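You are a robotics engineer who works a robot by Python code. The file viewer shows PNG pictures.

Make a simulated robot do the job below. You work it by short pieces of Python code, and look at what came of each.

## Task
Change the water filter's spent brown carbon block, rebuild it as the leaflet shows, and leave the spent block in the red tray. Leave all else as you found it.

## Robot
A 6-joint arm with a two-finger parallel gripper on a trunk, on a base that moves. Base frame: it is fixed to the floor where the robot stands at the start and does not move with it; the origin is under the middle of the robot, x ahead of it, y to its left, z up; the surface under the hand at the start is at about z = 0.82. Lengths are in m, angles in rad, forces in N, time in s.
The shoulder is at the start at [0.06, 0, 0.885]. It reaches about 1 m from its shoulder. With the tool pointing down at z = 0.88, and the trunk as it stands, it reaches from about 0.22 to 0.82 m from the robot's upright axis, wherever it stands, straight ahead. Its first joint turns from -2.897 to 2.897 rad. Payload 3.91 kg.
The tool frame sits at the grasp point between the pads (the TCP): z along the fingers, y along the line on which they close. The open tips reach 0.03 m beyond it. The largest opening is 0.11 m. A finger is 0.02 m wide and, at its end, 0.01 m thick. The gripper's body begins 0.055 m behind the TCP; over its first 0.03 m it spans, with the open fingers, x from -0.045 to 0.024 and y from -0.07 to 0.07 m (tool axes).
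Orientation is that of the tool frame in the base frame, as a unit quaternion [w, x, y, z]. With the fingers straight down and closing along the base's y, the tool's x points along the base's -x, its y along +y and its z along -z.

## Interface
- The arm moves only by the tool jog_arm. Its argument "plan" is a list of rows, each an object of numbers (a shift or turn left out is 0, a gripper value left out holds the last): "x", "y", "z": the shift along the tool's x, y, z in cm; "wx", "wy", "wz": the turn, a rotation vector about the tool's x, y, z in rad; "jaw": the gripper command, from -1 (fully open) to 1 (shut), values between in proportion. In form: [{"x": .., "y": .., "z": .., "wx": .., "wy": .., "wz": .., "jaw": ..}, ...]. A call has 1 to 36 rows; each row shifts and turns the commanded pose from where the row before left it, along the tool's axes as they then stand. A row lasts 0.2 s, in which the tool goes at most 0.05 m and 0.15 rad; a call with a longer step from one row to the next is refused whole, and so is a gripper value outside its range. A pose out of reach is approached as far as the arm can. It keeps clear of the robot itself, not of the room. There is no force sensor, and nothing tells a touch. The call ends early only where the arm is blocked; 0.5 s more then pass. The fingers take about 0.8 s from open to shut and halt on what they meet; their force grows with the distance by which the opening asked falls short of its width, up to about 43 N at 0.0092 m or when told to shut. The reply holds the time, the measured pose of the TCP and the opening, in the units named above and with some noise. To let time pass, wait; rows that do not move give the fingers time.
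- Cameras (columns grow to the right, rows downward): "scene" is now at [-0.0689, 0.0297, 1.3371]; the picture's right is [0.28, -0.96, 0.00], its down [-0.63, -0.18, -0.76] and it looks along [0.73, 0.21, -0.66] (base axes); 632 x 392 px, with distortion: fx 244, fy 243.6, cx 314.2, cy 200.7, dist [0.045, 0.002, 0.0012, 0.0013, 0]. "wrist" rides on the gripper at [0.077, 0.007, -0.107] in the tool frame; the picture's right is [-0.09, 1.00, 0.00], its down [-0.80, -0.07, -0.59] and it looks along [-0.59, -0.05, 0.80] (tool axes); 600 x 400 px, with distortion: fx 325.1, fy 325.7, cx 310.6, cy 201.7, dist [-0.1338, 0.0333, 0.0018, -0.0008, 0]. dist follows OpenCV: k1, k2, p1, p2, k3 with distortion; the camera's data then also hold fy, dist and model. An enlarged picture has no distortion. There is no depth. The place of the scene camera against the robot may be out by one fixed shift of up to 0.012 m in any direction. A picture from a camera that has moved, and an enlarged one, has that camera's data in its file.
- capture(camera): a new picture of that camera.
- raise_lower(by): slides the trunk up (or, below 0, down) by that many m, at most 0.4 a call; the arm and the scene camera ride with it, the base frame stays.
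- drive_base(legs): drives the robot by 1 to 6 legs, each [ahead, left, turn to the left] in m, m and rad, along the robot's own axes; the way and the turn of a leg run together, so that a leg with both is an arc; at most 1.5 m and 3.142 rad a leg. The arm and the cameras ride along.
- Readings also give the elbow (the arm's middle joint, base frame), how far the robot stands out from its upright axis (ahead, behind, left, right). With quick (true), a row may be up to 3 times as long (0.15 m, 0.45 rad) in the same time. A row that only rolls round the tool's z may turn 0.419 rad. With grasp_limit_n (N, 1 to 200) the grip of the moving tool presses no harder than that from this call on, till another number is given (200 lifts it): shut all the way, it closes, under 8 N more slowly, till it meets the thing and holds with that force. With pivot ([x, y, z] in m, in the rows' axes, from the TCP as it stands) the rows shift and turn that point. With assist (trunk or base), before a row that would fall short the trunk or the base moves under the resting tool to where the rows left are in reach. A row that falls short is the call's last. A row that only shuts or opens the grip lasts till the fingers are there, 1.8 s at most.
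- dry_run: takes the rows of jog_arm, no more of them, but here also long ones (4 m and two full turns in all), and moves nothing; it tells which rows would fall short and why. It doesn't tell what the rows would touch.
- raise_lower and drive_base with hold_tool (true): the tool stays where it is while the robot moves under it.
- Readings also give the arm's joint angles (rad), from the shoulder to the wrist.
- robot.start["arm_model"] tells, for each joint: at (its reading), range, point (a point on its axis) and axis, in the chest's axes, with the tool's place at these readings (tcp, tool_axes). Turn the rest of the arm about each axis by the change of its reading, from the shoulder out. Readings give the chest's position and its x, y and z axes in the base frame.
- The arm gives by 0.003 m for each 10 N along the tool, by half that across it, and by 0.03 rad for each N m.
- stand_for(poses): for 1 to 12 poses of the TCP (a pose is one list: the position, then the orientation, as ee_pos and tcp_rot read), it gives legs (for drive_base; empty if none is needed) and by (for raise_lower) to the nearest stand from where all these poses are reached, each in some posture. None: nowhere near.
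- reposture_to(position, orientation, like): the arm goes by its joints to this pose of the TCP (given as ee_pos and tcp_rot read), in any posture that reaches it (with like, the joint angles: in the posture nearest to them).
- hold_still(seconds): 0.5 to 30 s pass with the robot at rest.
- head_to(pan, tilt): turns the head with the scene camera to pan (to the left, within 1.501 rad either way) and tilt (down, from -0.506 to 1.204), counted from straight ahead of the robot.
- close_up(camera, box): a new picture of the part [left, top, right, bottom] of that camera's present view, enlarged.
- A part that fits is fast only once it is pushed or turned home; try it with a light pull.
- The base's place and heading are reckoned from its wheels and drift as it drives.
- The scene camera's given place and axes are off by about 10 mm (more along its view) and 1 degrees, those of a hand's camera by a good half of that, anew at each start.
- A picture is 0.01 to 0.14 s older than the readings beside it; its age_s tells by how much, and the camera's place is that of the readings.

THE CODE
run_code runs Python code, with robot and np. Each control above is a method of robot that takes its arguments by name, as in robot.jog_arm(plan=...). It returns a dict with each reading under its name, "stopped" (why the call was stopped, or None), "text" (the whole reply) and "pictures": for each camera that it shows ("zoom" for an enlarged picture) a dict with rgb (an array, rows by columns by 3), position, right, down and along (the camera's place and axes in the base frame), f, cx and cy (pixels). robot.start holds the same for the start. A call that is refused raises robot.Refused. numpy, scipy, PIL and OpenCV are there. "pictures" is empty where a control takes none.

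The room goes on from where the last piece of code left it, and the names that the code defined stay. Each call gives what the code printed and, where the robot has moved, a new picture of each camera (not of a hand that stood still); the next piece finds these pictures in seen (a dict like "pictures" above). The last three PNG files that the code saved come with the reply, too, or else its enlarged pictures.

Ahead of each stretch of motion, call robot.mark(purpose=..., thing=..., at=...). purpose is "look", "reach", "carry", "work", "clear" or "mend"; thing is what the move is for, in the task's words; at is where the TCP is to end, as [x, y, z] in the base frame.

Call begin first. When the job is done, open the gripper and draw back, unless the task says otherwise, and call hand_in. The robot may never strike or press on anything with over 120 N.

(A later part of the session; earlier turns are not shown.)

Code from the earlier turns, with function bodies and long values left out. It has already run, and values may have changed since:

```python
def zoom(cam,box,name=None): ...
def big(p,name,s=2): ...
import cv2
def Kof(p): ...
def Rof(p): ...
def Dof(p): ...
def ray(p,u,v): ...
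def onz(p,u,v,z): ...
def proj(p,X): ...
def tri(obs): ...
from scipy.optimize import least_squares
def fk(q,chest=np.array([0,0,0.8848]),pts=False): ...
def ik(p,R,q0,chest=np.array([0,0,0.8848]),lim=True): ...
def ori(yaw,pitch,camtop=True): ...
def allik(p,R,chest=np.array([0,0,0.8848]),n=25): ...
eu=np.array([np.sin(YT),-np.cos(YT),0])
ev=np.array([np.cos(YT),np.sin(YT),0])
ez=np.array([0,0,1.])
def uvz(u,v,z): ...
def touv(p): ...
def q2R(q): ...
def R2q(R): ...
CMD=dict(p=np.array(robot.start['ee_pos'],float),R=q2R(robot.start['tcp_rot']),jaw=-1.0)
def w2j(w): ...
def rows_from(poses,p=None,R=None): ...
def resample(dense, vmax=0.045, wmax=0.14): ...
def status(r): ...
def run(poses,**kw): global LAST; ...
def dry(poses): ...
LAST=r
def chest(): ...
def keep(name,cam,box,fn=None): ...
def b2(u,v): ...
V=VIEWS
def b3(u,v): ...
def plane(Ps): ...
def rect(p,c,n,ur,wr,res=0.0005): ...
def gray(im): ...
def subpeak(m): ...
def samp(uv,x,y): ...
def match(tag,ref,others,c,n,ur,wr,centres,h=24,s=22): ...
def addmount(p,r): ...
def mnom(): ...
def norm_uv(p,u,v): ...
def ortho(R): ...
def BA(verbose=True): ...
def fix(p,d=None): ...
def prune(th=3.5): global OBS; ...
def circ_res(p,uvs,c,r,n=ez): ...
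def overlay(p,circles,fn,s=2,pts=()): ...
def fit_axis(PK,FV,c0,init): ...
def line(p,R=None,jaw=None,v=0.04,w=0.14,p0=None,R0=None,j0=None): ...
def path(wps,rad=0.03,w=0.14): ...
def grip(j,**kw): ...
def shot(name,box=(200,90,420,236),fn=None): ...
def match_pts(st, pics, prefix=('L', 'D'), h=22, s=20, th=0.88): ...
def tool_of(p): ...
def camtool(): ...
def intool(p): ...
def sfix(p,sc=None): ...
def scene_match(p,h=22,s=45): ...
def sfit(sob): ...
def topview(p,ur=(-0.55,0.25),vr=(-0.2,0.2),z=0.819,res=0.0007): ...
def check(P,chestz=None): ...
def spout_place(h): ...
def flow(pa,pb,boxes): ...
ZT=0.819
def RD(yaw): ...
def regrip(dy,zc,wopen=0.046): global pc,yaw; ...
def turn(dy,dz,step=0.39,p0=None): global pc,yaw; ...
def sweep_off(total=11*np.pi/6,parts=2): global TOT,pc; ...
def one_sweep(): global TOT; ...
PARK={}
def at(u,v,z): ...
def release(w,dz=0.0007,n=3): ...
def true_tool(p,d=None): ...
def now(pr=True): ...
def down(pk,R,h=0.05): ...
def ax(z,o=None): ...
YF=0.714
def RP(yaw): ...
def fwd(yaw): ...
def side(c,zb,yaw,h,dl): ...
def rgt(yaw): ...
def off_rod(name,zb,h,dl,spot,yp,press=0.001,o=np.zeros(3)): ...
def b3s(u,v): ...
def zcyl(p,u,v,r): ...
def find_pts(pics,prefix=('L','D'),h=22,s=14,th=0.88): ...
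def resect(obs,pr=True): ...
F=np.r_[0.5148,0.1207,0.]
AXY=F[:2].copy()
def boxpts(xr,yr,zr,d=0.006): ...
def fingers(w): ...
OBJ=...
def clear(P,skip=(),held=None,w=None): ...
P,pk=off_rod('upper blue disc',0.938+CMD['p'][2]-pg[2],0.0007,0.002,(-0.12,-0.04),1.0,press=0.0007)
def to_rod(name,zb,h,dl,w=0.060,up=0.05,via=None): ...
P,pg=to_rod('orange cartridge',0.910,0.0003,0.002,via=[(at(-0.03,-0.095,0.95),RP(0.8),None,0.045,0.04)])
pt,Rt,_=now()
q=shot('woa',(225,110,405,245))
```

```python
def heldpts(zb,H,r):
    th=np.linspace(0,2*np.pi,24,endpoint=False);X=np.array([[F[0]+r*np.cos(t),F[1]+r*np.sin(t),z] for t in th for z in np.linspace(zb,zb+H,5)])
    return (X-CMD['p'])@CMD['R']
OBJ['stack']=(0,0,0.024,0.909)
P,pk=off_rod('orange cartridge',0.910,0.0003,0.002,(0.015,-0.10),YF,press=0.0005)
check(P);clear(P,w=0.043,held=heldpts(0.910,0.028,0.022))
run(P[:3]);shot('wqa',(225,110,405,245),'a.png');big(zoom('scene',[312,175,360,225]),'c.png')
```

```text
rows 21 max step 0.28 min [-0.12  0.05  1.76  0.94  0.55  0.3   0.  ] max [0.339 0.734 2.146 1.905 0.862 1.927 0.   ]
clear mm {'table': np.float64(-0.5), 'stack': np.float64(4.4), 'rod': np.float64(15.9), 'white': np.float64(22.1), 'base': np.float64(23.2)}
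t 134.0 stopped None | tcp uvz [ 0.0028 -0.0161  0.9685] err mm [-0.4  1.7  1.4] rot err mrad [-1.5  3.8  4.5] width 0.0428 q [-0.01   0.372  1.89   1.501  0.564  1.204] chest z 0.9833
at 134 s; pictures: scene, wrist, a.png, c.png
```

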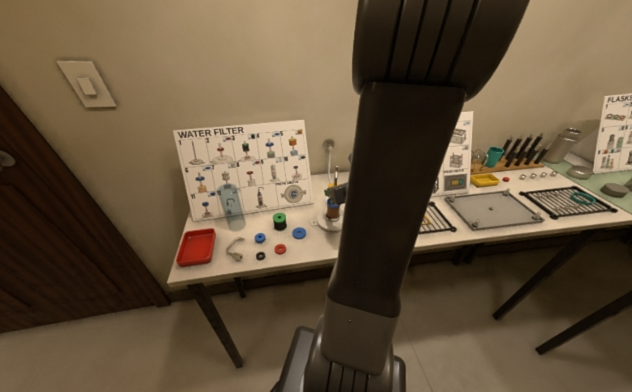

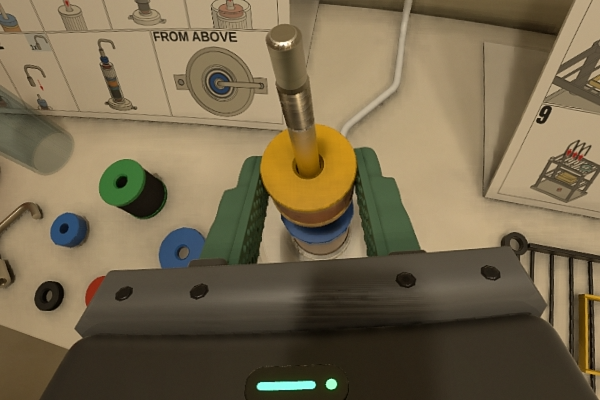

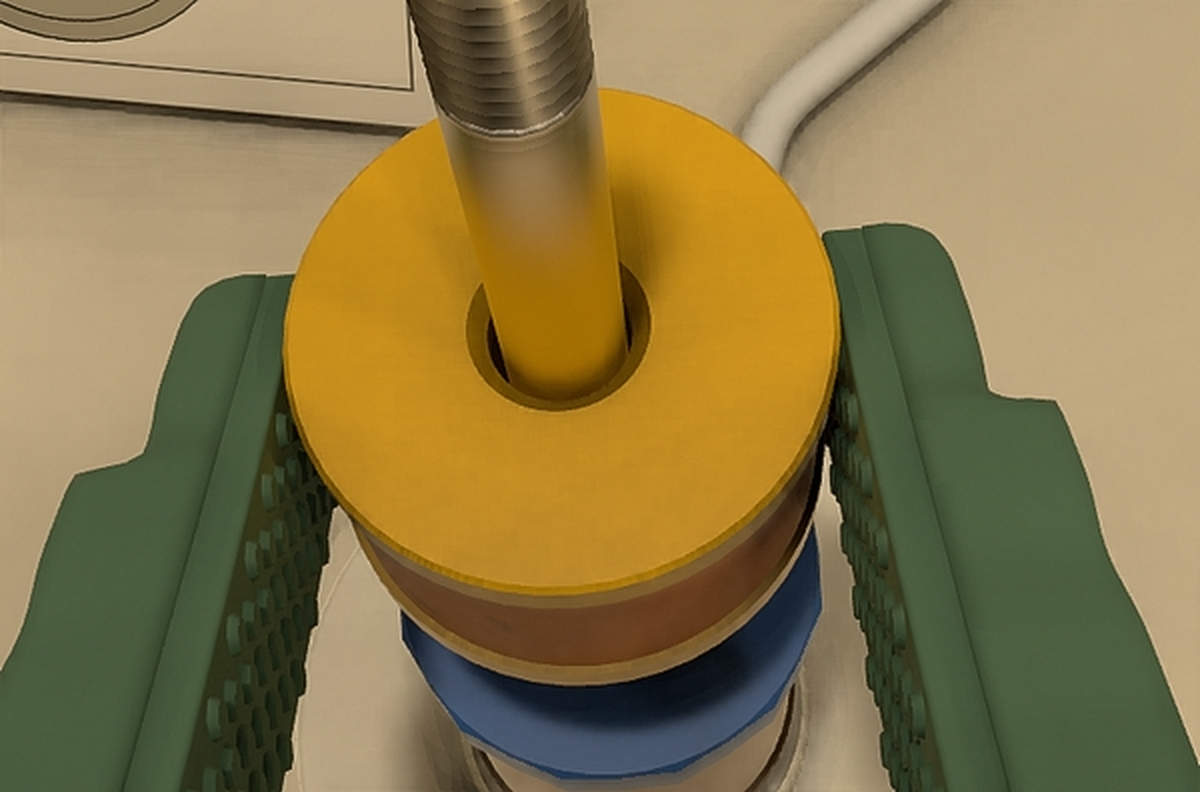

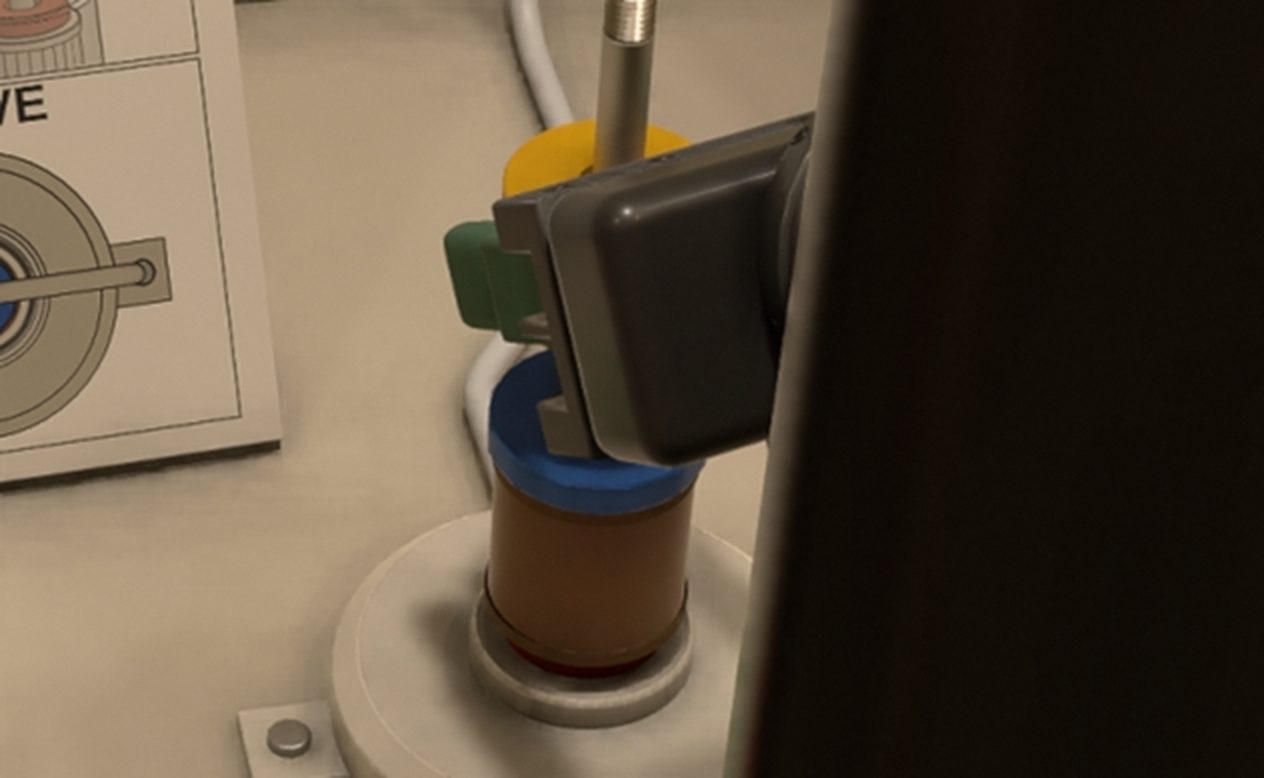

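```python
run(P[3:]);now()
PARK['orange']=(pk.copy(),RP(YF),dict(LAST))
shot('wra',(225,110,405,245),'a.png')
robot.mark(purpose='clear',thing='orange cartridge',at=(pk+ez*0.06).tolist())
release(0.057,dz=0.0008)
shot('wsa',(225,110,405,245),'b.png')
OBJ['orange']=(0.015,-0.10,0.022,0.847)
pg=side(F,0.9015,YF,0.0003,0.002)
robot.mark(purpose='reach',thing='lower blue disc of the water filter',at=pg.tolist())
P=path([(CMD['p']+ez*0.05,None,None,0.03,0.025),(pg-fwd(YF)*0.06+ez*0.015,RP(YF),w2j(0.06),0.04,0.025),(pg-fwd(YF)*0.018+ez*0.002,None,None,0.022,0.01),(pg,None,None,0.009)])
check(P);clear(P)
```

```text
t 138.1 stopped None | tcp uvz [ 0.0196 -0.1182  0.8454] err mm [-1.4 -0.9  1.4] rot err mrad [ 2.4 -1.4  0.8] width 0.0428 q [0.342 0.73  2.15  1.906 0.866 0.297] chest z 0.9834
true uvz [ 0.0203 -0.1161  0.8454] err mm (u,v,z) [0.9 0.4 1.4] tilt mrad [ 0.9 -2.6 -1.5]
t 139.2 stopped None | tcp uvz [ 0.0196 -0.1184  0.8455] err mm [-1.6 -1.   0.7] rot err mrad [1.5 1.1 0.5] width 0.0566 q [0.342 0.73  2.15  1.904 0.864 0.3  ] chest z 0.9834
rows 9 max step 0.19 min [0.03 0.4  1.92 1.63 0.6  0.39 0.  ] max [0.325 0.661 2.147 1.858 0.836 0.938 0.   ]
clear mm {'stack': np.float64(6.0), 'orange': np.float64(6.5), 'table': np.float64(8.7), 'white': np.float64(15.0), 'rod': np.float64(25.0), 'base': np.float64(32.9)}
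at 139 s; pictures: scene, wrist, a.png, b.png
```

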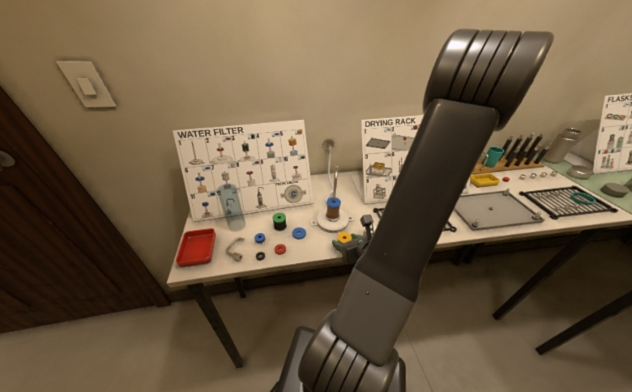

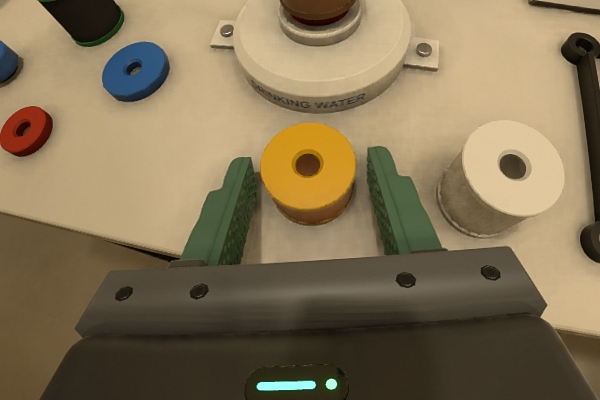

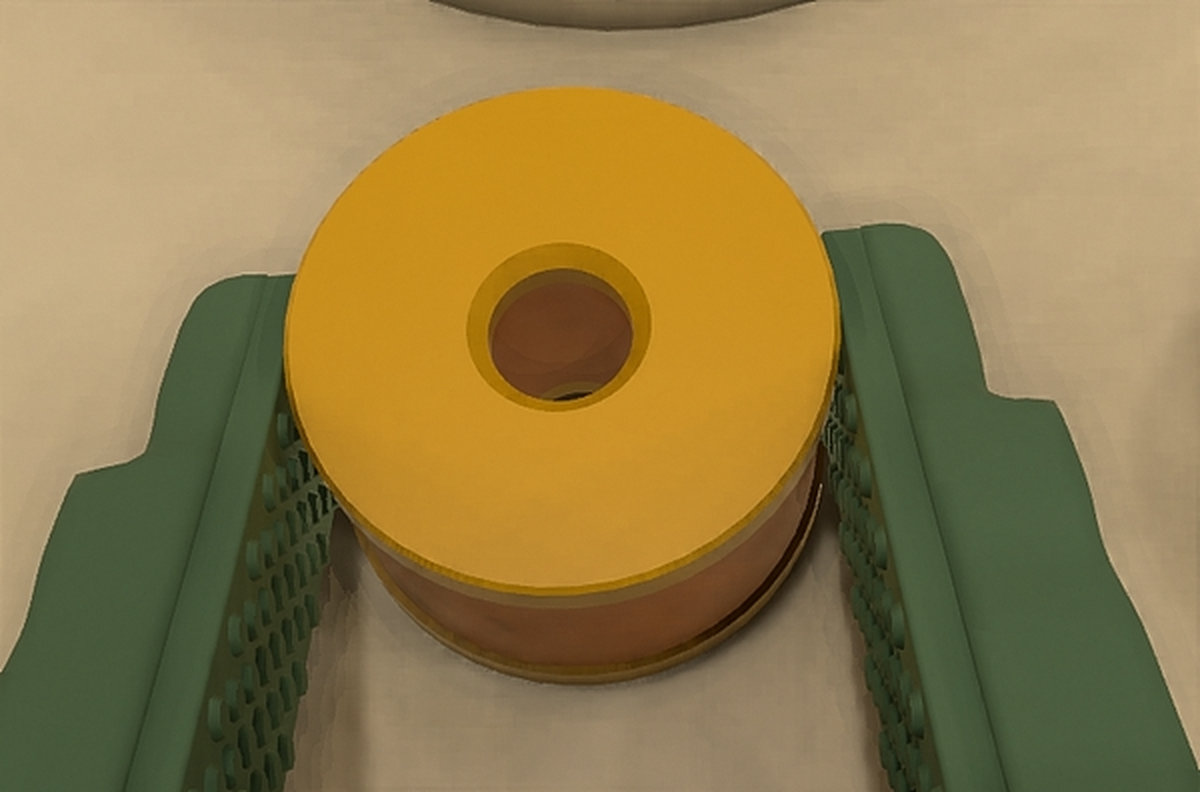

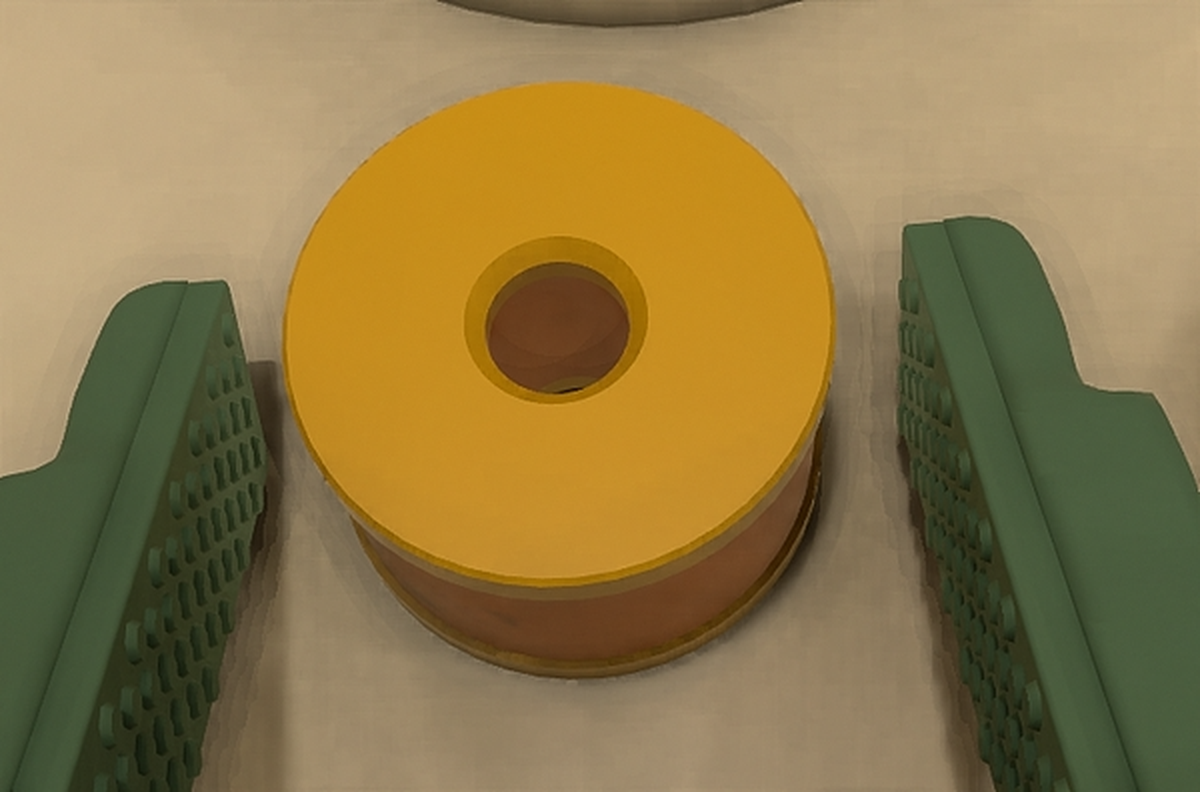

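```python
run(P);pt,Rt,_=now();print('corner',touv(pt+Rt@np.array([-0.01,0,0.03])))
q=shot('wta',(225,125,405,245),'a.png')
def edge_fit(p,c,r,arcs=None,n=ez,rng_=8,free_r=False,nth=90,sign=None):
    """fit a level circle's centre (and radius) to picture edges; returns centre, radius, rms"""
    im=cv2.GaussianBlur(p['rgb'].astype(np.float32),(0,0),0.8)
    a=np.cross(n,[1,0.3,0.1]);a/=np.linalg.norm(a);b=np.cross(n,a)
    th=np.linspace(0,2*np.pi,nth,endpoint=False);c=np.array(c,float)
    for it,rg in enumerate((rng_,max(3,rng_/2),2.5)):
        C=proj(p,c+r*(np.cos(th)[:,None]*a+np.sin(th)[:,None]*b));T=np.roll(C,-1,0)-np.roll(C,1,0);T/=np.linalg.norm(T,axis=1)[:,None];N=np.stack([T[:,1],-T[:,0]],1)
        s=np.arange(-rg,rg+0.01,0.25);pts=[]
        for q,nn in zip(C,N):
            ang=np.degrees(np.arctan2(-(q-C.mean(0))[1],(q-C.mean(0))[0]))%360
            if arcs and not any((ang-a0)%360<=(a1-a0)%360 for a0,a1 in arcs): continue
            L=(q+s[:,None]*nn).astype(np.float32)
            if L.min()<1 or L[:,0].max()>im.shape[1]-2 or L[:,1].max()>im.shape[0]-2: continue
            v=cv2.remap(im,L[None,:,0],L[None,:,1],cv2.INTER_LINEAR)[0];g=np.linalg.norm(v[4:]-v[:-4],axis=1);k=np.argmax(g)
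            if g[k]>3: pts.append(L[k+2])
        pts=np.array(pts)
        f=lambda x:circ_res(p,pts,c+x[0]*a+x[1]*b,r+(x[2] if free_r else 0),n)
        sol=least_squares(f,np.zeros(3),x_scale=0.001,loss='cauchy',f_scale=0.6,diff_step=None)
        c=c+sol.x[0]*a+sol.x[1]*b
        if free_r: r+=sol.x[2]
    return c,r,np.median(np.abs(sol.fun)),len(pts)
Rc=RP(YF);nup=Rc.T@ez;cn=np.array([-0.01,0,0.03]);ft=Rc.T@fwd(YF);rt=Rc.T@rgt(YF)
def inhand(name,H,r,dl=0.002,arcs=None,rng_=10):
    c,r2,e,n=edge_fit(intool(V[name]),cn-dl*ft+H*nup,r,arcs,nup,rng_,True)
    print(name,'fwd %.1f right %.1f up %.1f r %.2f'%((c-cn)@ft*1000,(c-cn)@rt*1000,(c-cn)@nup*1000,r2*1000),'res %.2f'%e,n);return c,r2
for k in ['wjb','wka','wna','wta']: inhand(k,0.0068,0.0073,arcs=[(150,30)] if k!='wna' else None)
```

```text
t 141.6 stopped None | tcp uvz [ 0.0042 -0.0169  0.9285] err mm [-0.5  0.1  1.5] rot err mrad [ 2.8 -2.2 -4.3] width 0.0596 q [0.031 0.485 1.925 1.709 0.602 0.929] chest z 0.9834
true uvz [ 0.0042 -0.0163  0.9273] err mm (u,v,z) [-0.3  0.2  0.3] tilt mrad [ 1.5 -1.7 -1.7]
corner [-0.0008  0.0022  0.9021]
wjb fwd -2.4 right 1.0 up 6.8 r 7.27 res 0.07 61
wka fwd -2.2 right -0.0 up 6.8 r 7.24 res 0.23 61
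wna fwd -1.6 right -0.1 up 6.8 r 6.78 res 0.79 85
wta fwd -0.8 right 0.6 up 6.8 r 7.33 res 0.22 61
at 142 s; pictures: scene, wrist, a.png
```

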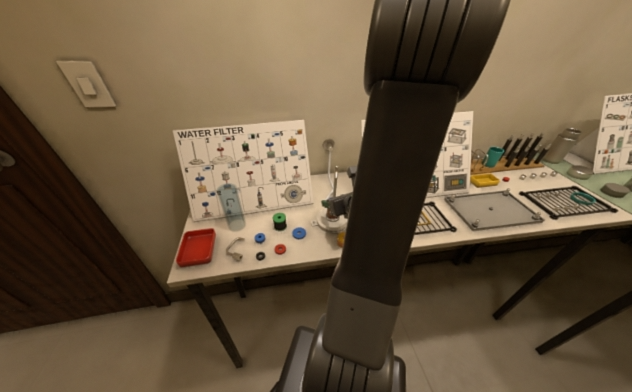

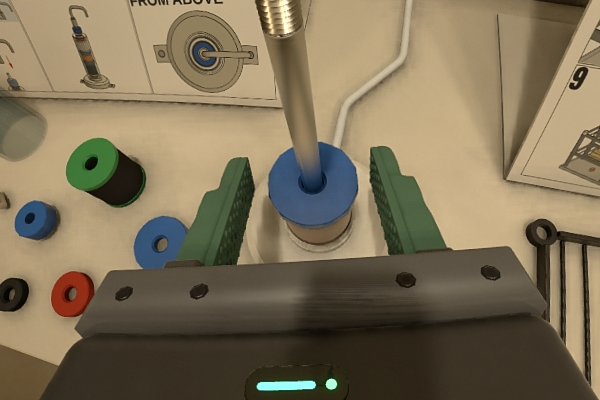

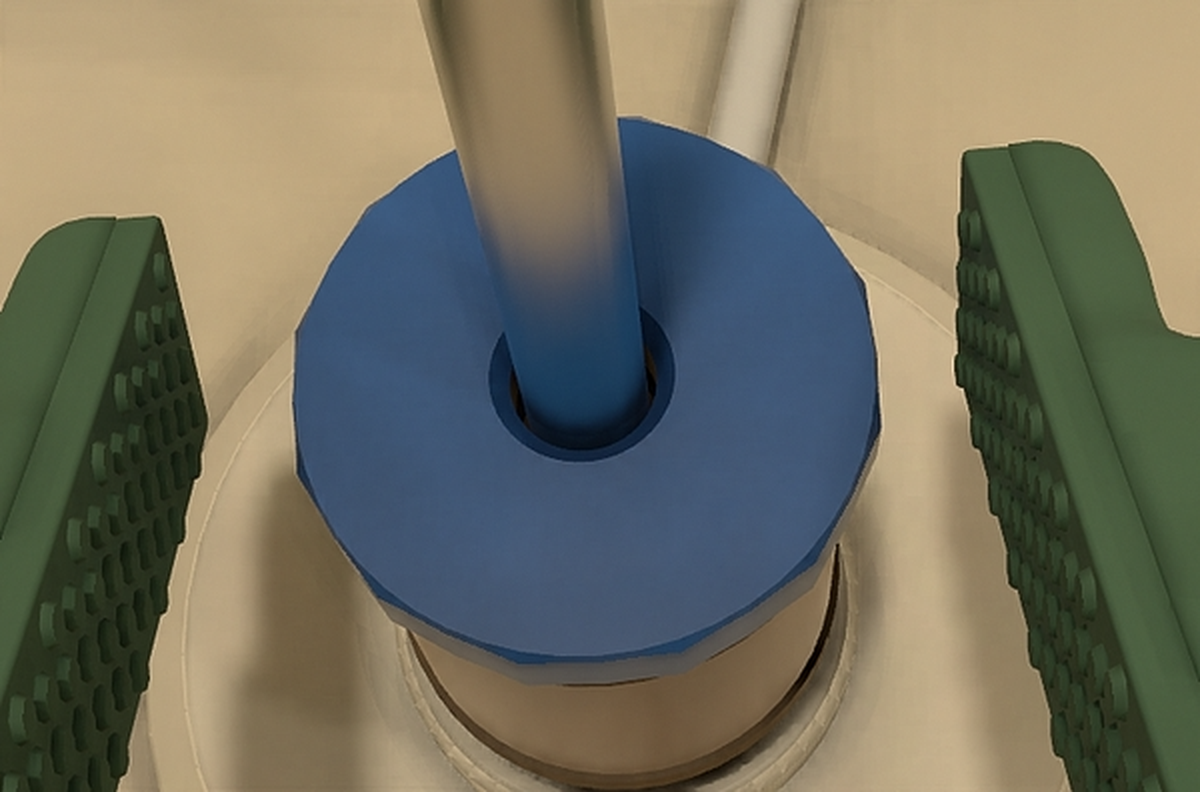

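```python
pg2=pg+ez*0.0009+fwd(YF)*0.0006
run([(pg2,CMD['R'],None),(pg2,CMD['R'],1.0)],grasp_limit_n=20)
shot('wua',(225,125,405,245),'a.png');inhand('wua',0.0068,0.0073,arcs=[(150,30)])
assert 0.044<LAST['width']<0.048
OBJ['stack']=(0,0,0.022,0.901)
P,pk=off_rod('lower blue disc',0.902,0.0007,0.002,(-0.075,-0.108),0.87,press=0.0002)
check(P);clear(P,w=0.0456,held=heldpts(0.902,0.008,0.0235))
```

```text
t 143.1 stopped None | tcp uvz [ 0.0035 -0.0175  0.9295] err mm [-1.7  0.   1.6] rot err mrad [ 2.8 -2.2 -4.3] width 0.0457 q [0.031 0.483 1.923 1.702 0.6   0.937] chest z 0.9834
wua fwd -1.4 right -0.1 up 6.8 r 7.27 res 0.21 61
rows 22 max step 0.33 min [-0.14 -0.01  1.77  0.93  0.55  0.16  0.  ] max [0.147 0.749 2.244 2.029 0.899 1.943 0.   ]
clear mm {'table': np.float64(-0.2), 'stack': np.float64(4.6), 'rod': np.float64(17.8), 'orange': np.float64(20.6)}
at 143 s; pictures: scene, wrist, a.png
```

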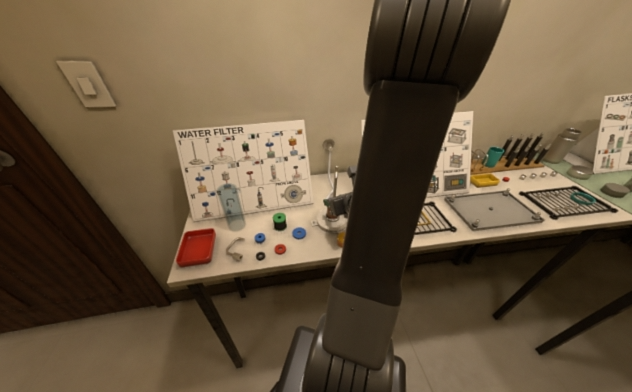

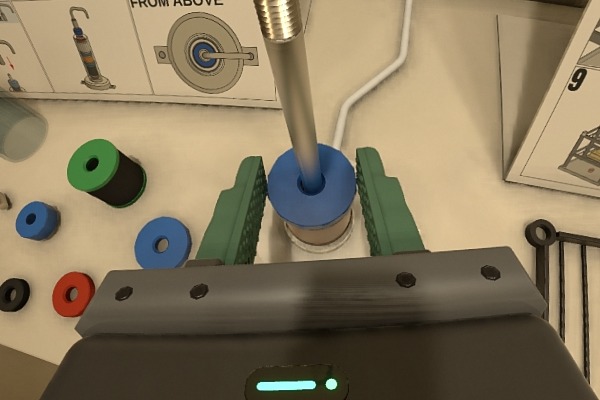

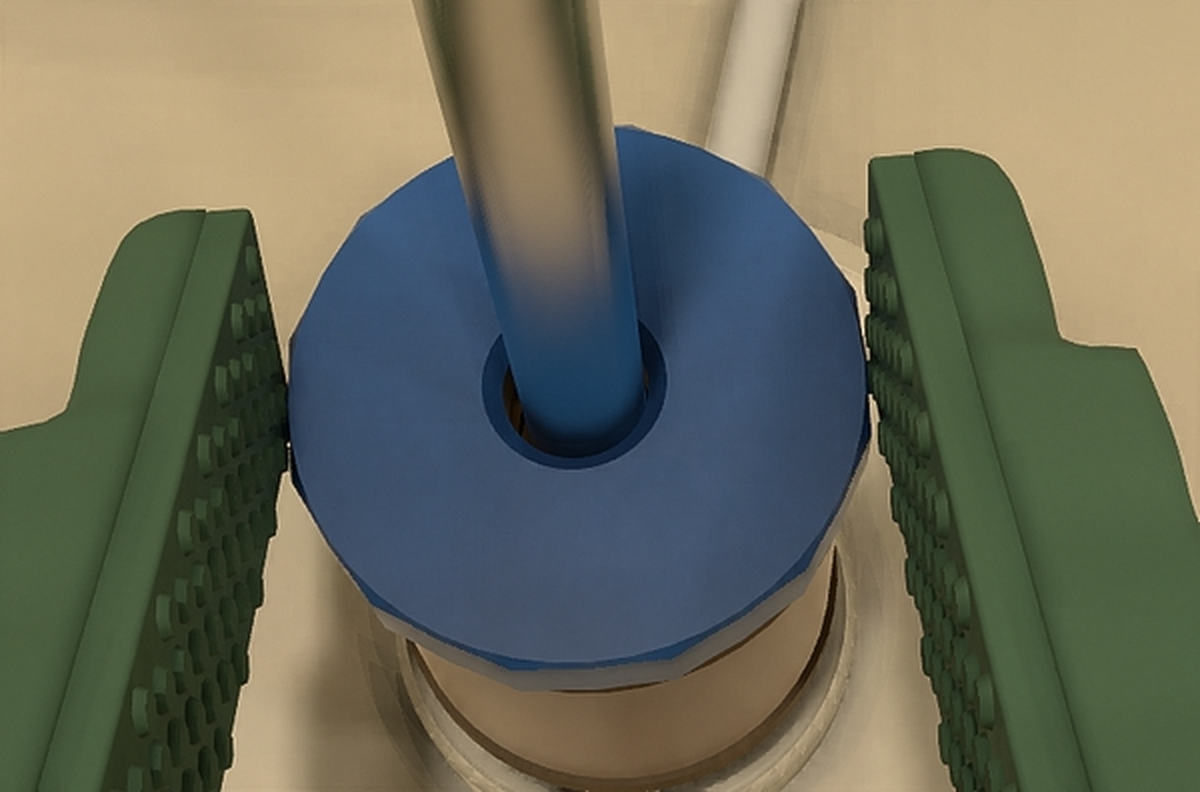

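```python
print(robot.dry_run(plan=rows_from(P))['text'])
run(P);now()
PARK['blue1']=(pk.copy(),RP(0.87),dict(LAST))
shot('wva',(225,125,405,245),'a.png')
robot.mark(purpose='clear',thing='lower blue disc',at=(pk+ez*0.05).tolist())
release(0.058,dz=0.001)
shot('wwa',(225,125,405,245),'b.png')
OBJ['blue1']=(-0.075,-0.108,0.0235,0.827)
pg=side(F,0.858,YF,0.006,0.004)
robot.mark(purpose='reach',thing='spent brown carbon block',at=pg.tolist())
P=path([(CMD['p']+ez*0.05,None,None,0.03,0.025),(pg-fwd(YF)*0.06+ez*0.022,RP(YF),w2j(0.06),0.04,0.025),(pg-fwd(YF)*0.018+ez*0.003,None,None,0.022,0.01),(pg,None,None,0.009)])
check(P);clear(P)
```

```text
every row is in reach
t 147.8 stopped None | tcp uvz [-0.0686 -0.1259  0.8456] err mm [-2.3 -0.5  0.9] rot err mrad [ 1.2  0.7 -0.7] width 0.0456 q [0.15  0.747 2.248 2.028 0.899 0.161] chest z 0.9835
true uvz [-0.0672 -0.1242  0.8465] err mm (u,v,z) [ 0.8 -0.5  1.8] tilt mrad [-0.1 -1.6  0.3]
t 148.8 stopped None | tcp uvz [-0.0679 -0.1261  0.8476] err mm [-2.2 -1.2  1.9] rot err mrad [ 0.1  1.1 -3.9] width 0.0574 q [0.15  0.744 2.25  2.023 0.899 0.164] chest z 0.9834
rows 9 max step 0.20 min [0.06 0.48 1.94 1.75 0.64 0.28 0.  ] max [0.165 0.651 2.243 1.971 0.854 0.741 0.   ]
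clear mm {'blue1': np.float64(6.2), 'stack': np.float64(8.0), 'table': np.float64(10.8), 'orange': np.float64(14.6), 'base': np.float64(22.0), 'rod': np.float64(22.8)}
at 149 s; pictures: scene, wrist, a.png, b.png
```

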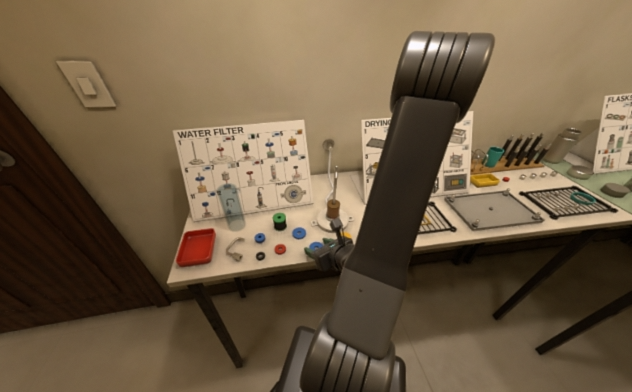

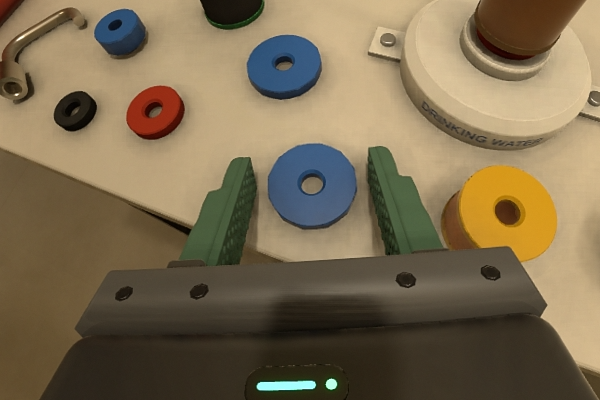

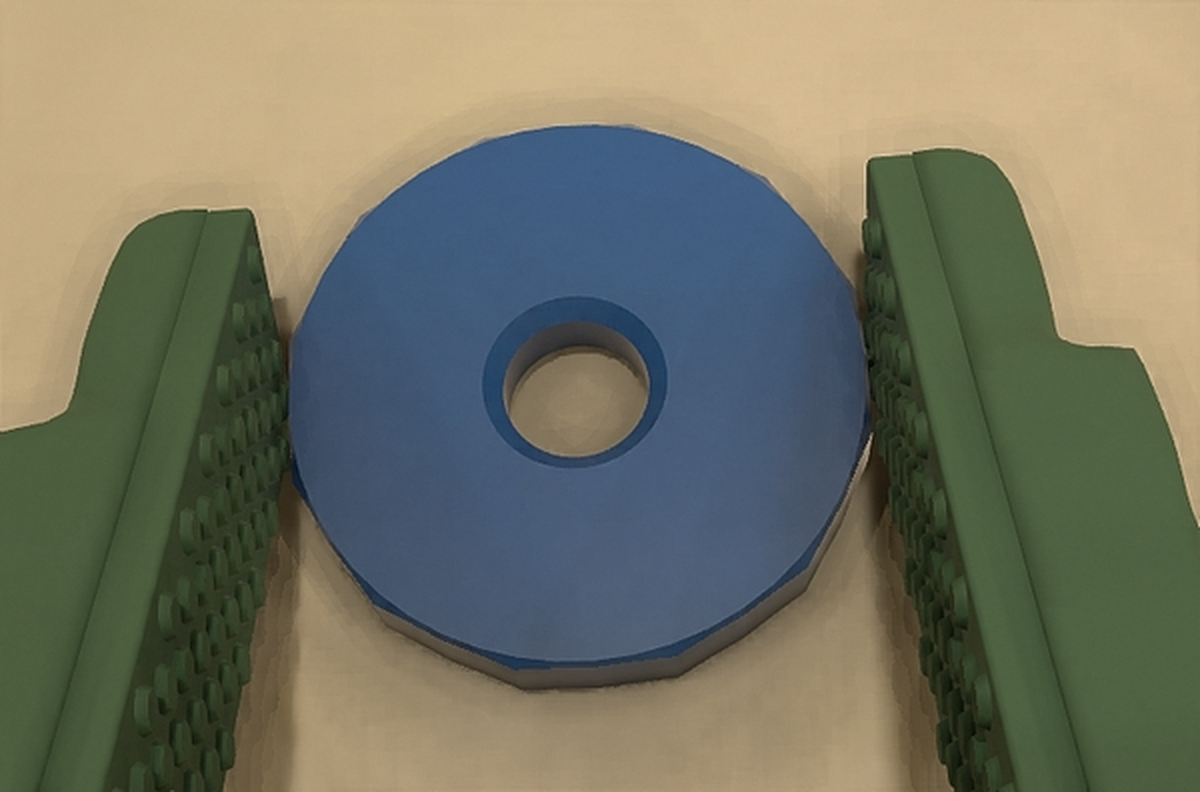

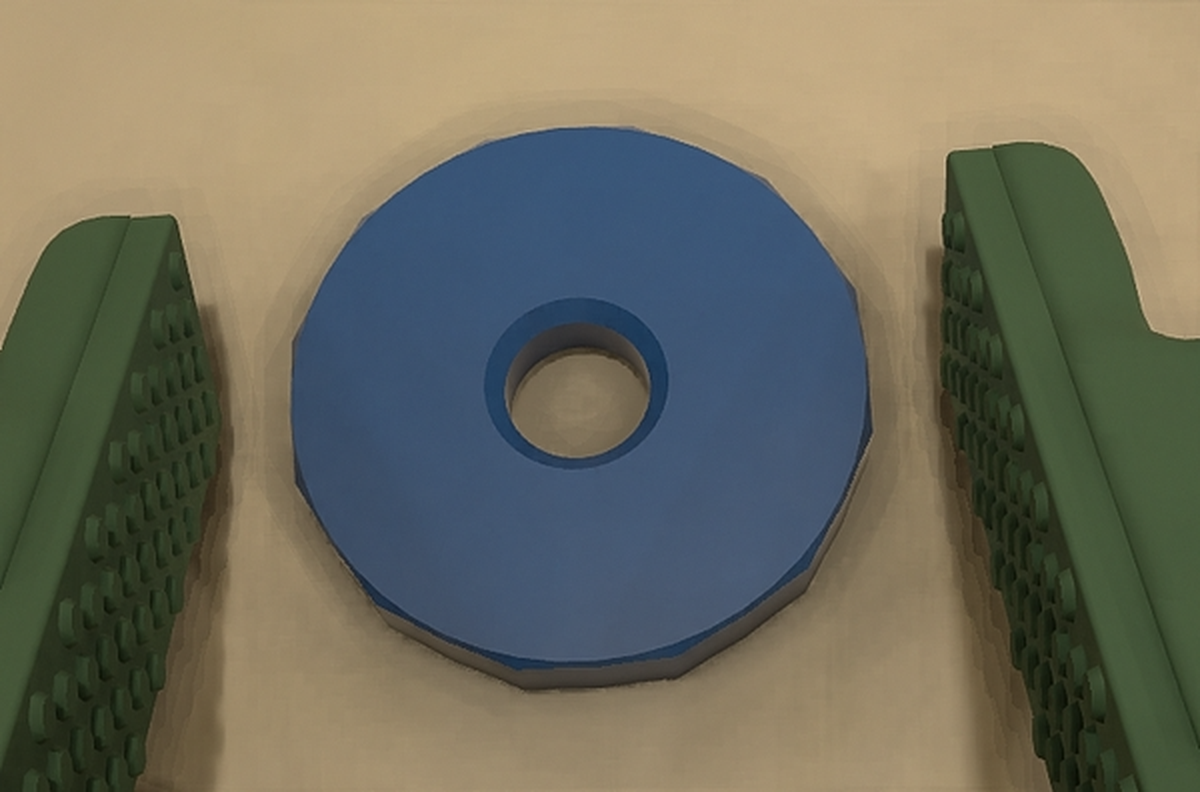

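```python
z=zoom('scene',[295,190,375,275]);g=sfix(z)
cam=np.array([[x,y,zz] for x in (0.03,0.112) for y in (-0.025,0.035) for zz in (-0.15,-0.092)])
overlay(g,[],'a.png',pts=list(cam@CMD['R'].T+CMD['p'])+[CMD['p']+CMD['R']@camtool()[0]])
```

```text
at 149 s; pictures: a.png
```

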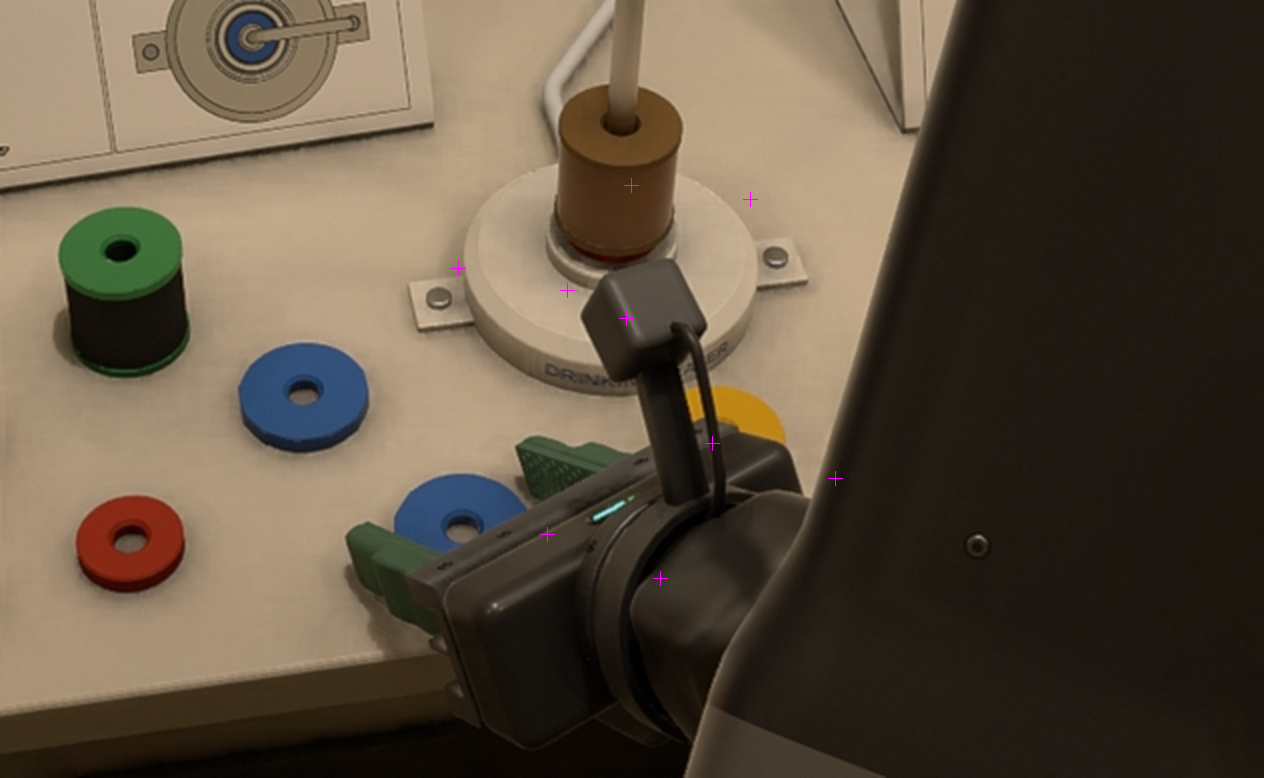

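```python
BODY=np.vstack([boxpts((-0.026,0.026),(-0.07,0.07),(-0.11,-0.055)),boxpts((-0.045,0),(-0.025,0.025),(-0.11,-0.055)),boxpts((-0.047,0.047),(-0.047,0.047),(-0.25,-0.11),0.01),boxpts((0.03,0.105),(-0.012,0.026),(-0.145,-0.10))])
pg=side(F,0.858,YF,0.010,0.004)
P=path([(CMD['p']+ez*0.05,None,None,0.03,0.025),(pg-fwd(YF)*0.06+ez*0.022,RP(YF),w2j(0.06),0.04,0.025),(pg-fwd(YF)*0.018+ez*0.003,None,None,0.022,0.01),(pg,None,None,0.009)])
run(P);pt,Rt,_=now();print('corner',touv(pt+Rt@np.array([-0.01,0,0.03])))
grip(1.0,grasp_limit_n=20)
shot('wxa',(225,95,405,255),'a.png')
zt=zoom('scene',[170,220,230,275]);big(zt,'b.png')
```

```text
t 151.2 stopped None | tcp uvz [ 0.0025 -0.0148  0.8923] err mm [-0.8  1.2 -0.9] rot err mrad [1.6 5.9 1.5] width 0.0597 q [0.056 0.593 1.936 1.831 0.641 0.747] chest z 0.9834
true uvz [ 0.004  -0.0163  0.8933] err mm (u,v,z) [ 0.  -1.7  0.1] tilt mrad [1.8 5.4 3.6]
corner [-0.0012  0.0021  0.868 ]
t 153.0 stopped None | tcp uvz [ 0.0027 -0.0149  0.8926] err mm [-0.9  1.  -0.6] rot err mrad [1.7 0.2 5.4] width 0.0413 q [0.058 0.593 1.937 1.841 0.644 0.731] chest z 0.9834
at 153 s; pictures: scene, wrist, a.png, b.png
```

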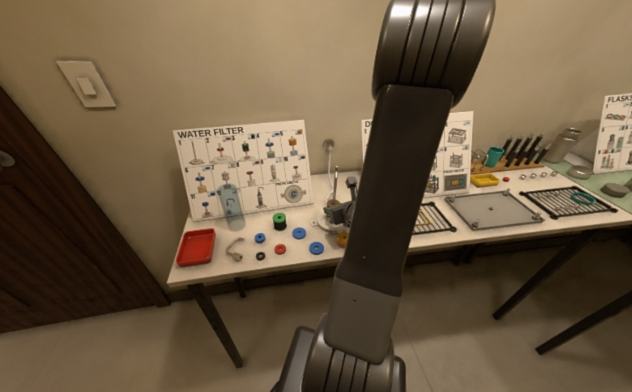

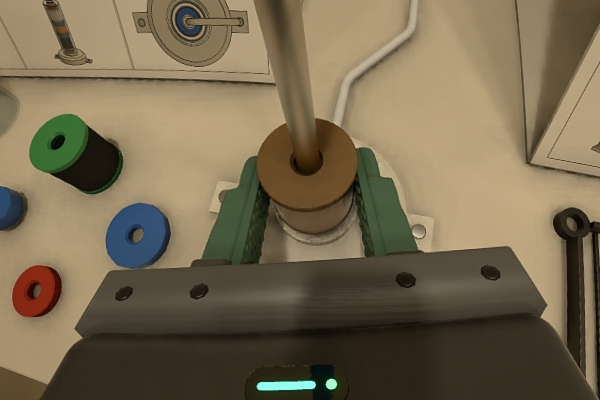

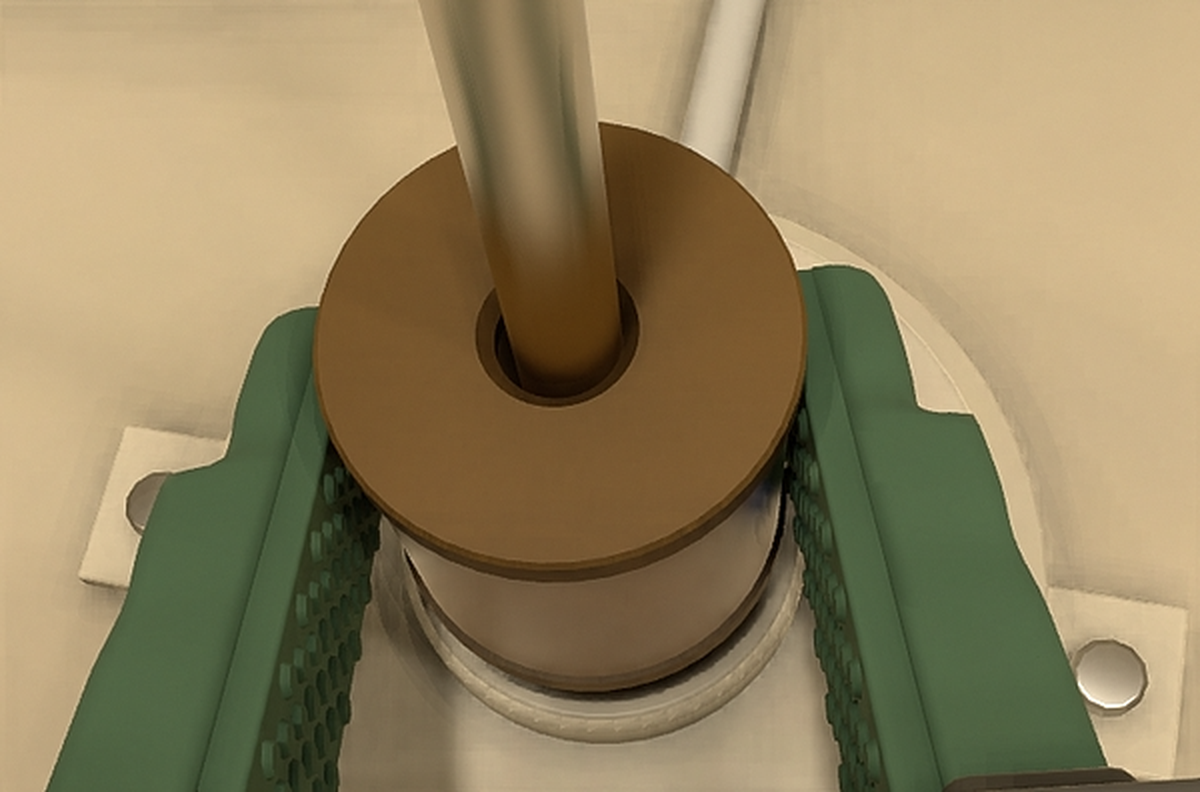

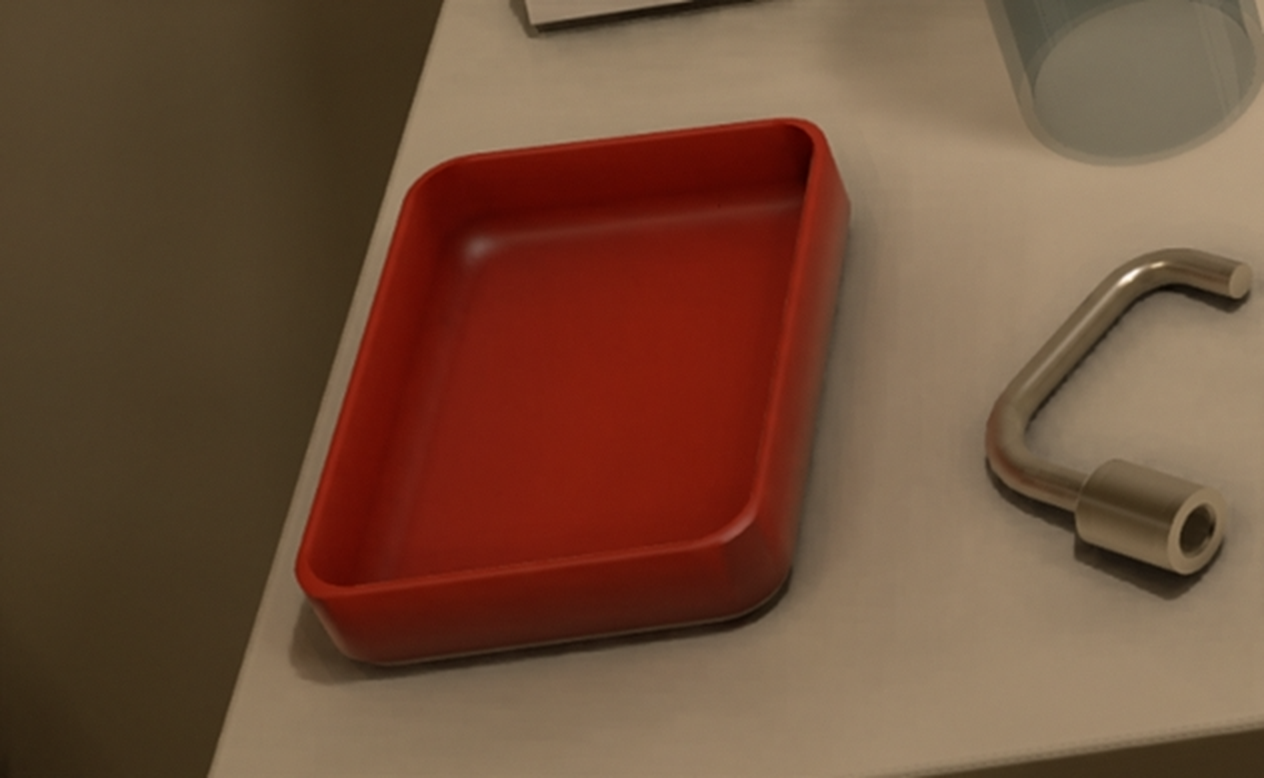

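```python
g=sfix(zt)
for n,uv in dict(fb1=(420,660),fb2=(700,625),rb1=(800,520),rb2=(848,230)).items(): print(n,touv(onz(g,*b2(*uv),ZT)))
for zr in (0.839,0.843):
    print(zr,[touv(onz(g,*b2(*uv),zr))[:2].round(3) for uv in [(380,592),(690,552),(765,490),(822,170),(760,121),(480,153),(400,215),(303,545)]])
TRAY=(-0.432,-0.046)
def clear_tray(P,held=None,w=0.042):
    m=9
    for p,R,_ in P:
        X=np.vstack([BODY,fingers(w)]+([] if held is None else [held]))@R.T+p
        du=np.abs((X-F)@eu-TRAY[0])-0.046;dv=np.abs((X-F)@ev-TRAY[1])-0.061
        d=np.abs(np.where((du>0)&(dv>0),np.hypot(du,dv),np.maximum(du,dv)))-0.002;dz=X[:,2]-0.843
        m=min(m,np.where(dz>0,np.hypot(np.maximum(d,0),dz),d).min())
    print('tray rim clearance',round(m*1000,1))
held=heldpts(0.858,0.044,0.022)
Yt=1.6
p0=CMD['p'].copy();top=p0+ez*(1.0456+0.032-0.858)
pkt=side(at(*TRAY,0),ZT+0.008,Yt,0.010,0.004)
P=path([(p0+ez*0.012,None,None,0.007,0),(top,None,None,0.024,0.012),(at(-0.16,-0.07,1.07),RP(1.15),None,0.047,0.06),(at(-0.35,-0.085,0.98),RP(1.5),None,0.047,0.05),(pkt+ez*0.055,RP(Yt),None,0.04,0.02),(pkt,None,None,0.02)])
OBJ['stack']=(0,0,0.018,0.857)
check(P);clear(P,held=held,w=0.042);clear_tray(P,held,0.056);print(robot.dry_run(plan=rows_from(P))['text'])
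```

```text
fb1 [-0.4584 -0.1065  0.819 ]
fb2 [-0.4036 -0.1073  0.819 ]
rb1 [-0.3868 -0.0837  0.819 ]
rb2 [-0.3867 -0.0026  0.819 ]
0.839 [array([-0.46 , -0.104]), array([-0.401, -0.104]), array([-0.388, -0.091]), array([-0.387, -0.002]), array([-0.403,  0.016]), array([-0.464,  0.016]), array([-0.478, -0.   ]), array([-0.478, -0.089])]
0.843 [array([-0.458, -0.107]), array([-0.399, -0.107]), array([-0.386, -0.094]), array([-0.386, -0.006]), array([-0.402,  0.012]), array([-0.462,  0.012]), array([-0.476, -0.004]), array([-0.476, -0.092])]
rows 25 max step 0.15 min [-0.9   0.04  1.74  0.9   0.54  0.78  0.  ] max [0.05  0.747 1.931 1.847 0.676 1.982 0.   ]
clear mm {'stack': np.float64(6.0), 'table': np.float64(8.0), 'rod': np.float64(16.0), 'housing': np.float64(18.1), 'base': np.float64(19.5), 'sp2': np.float64(26.1), 'sp1': np.float64(31.1)}
tray rim clearance 10.7
every row is in reach
at 153 s; pictures: scene, wrist
```

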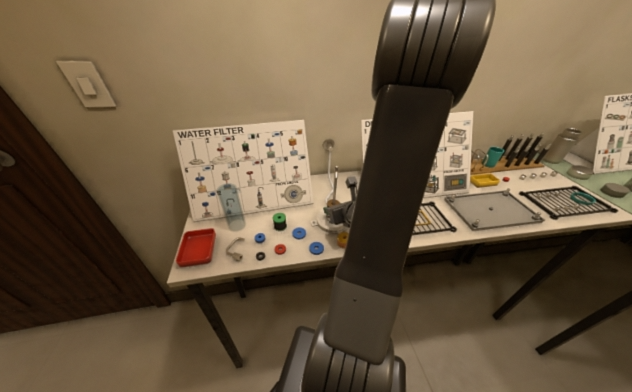

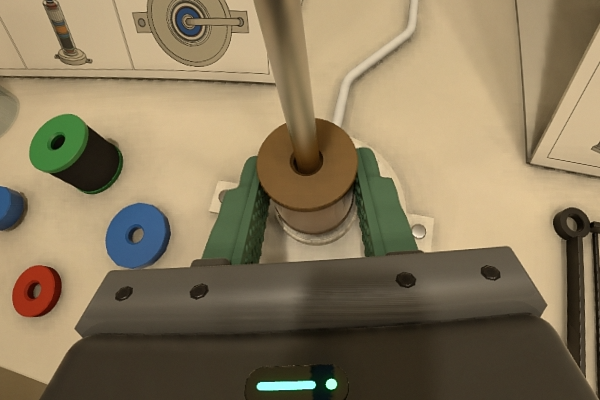

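```python
pkt=side(at(*TRAY,0),ZT+0.006,Yt,0.010,0.004)
P=path([(p0+ez*0.012,None,None,0.007,0),(top,None,None,0.024,0.012),(at(-0.16,-0.09,1.075),RP(1.15),None,0.047,0.06),(at(-0.385,-0.095,0.985),RP(1.55),None,0.047,0.05),(pkt+ez*0.05,RP(Yt),None,0.04,0.02),(pkt,None,None,0.018)])
check(P);clear(P,held=held,w=0.042);clear_tray(P,held,0.056)
robot.mark(purpose='carry',thing='spent brown carbon block: into the red tray',at=(pkt-ez*0.004).tolist())
run(P);now()
Wa=robot.capture(camera='wrist')['pictures']['wrist']
big(zoom('scene',[170,215,240,275]),'b.png');big(zoom('scene',[305,160,365,240]),'c.png')
```

```text
rows 26 max step 0.15 min [-0.92 -0.01  1.74  0.89  0.51  0.77  0.  ] max [0.05  0.752 1.953 1.854 0.686 1.992 0.   ]
clear mm {'stack': np.float64(6.0), 'table': np.float64(6.0), 'rod': np.float64(16.0), 'housing': np.float64(18.1), 'base': np.float64(19.4), 'sp2': np.float64(24.1), 'sp1': np.float64(29.5), 'sp3': np.float64(33.8)}
tray rim clearance 9.5
t 159.3 stopped None | tcp uvz [-0.4183 -0.0555  0.8616] err mm [-3.  -1.4  1.4] rot err mrad [-4.3 -1.9 -4.6] width 0.0413 q [-0.88   0.747  1.759  1.868  0.6    0.756] chest z 0.9847
true uvz [-0.4187 -0.0539  0.8609] err mm (u,v,z) [-0.5 -1.7  0.7] tilt mrad [-3.1 -1.1 -4.3]
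at 159 s; pictures: scene, wrist, b.png, c.png
```

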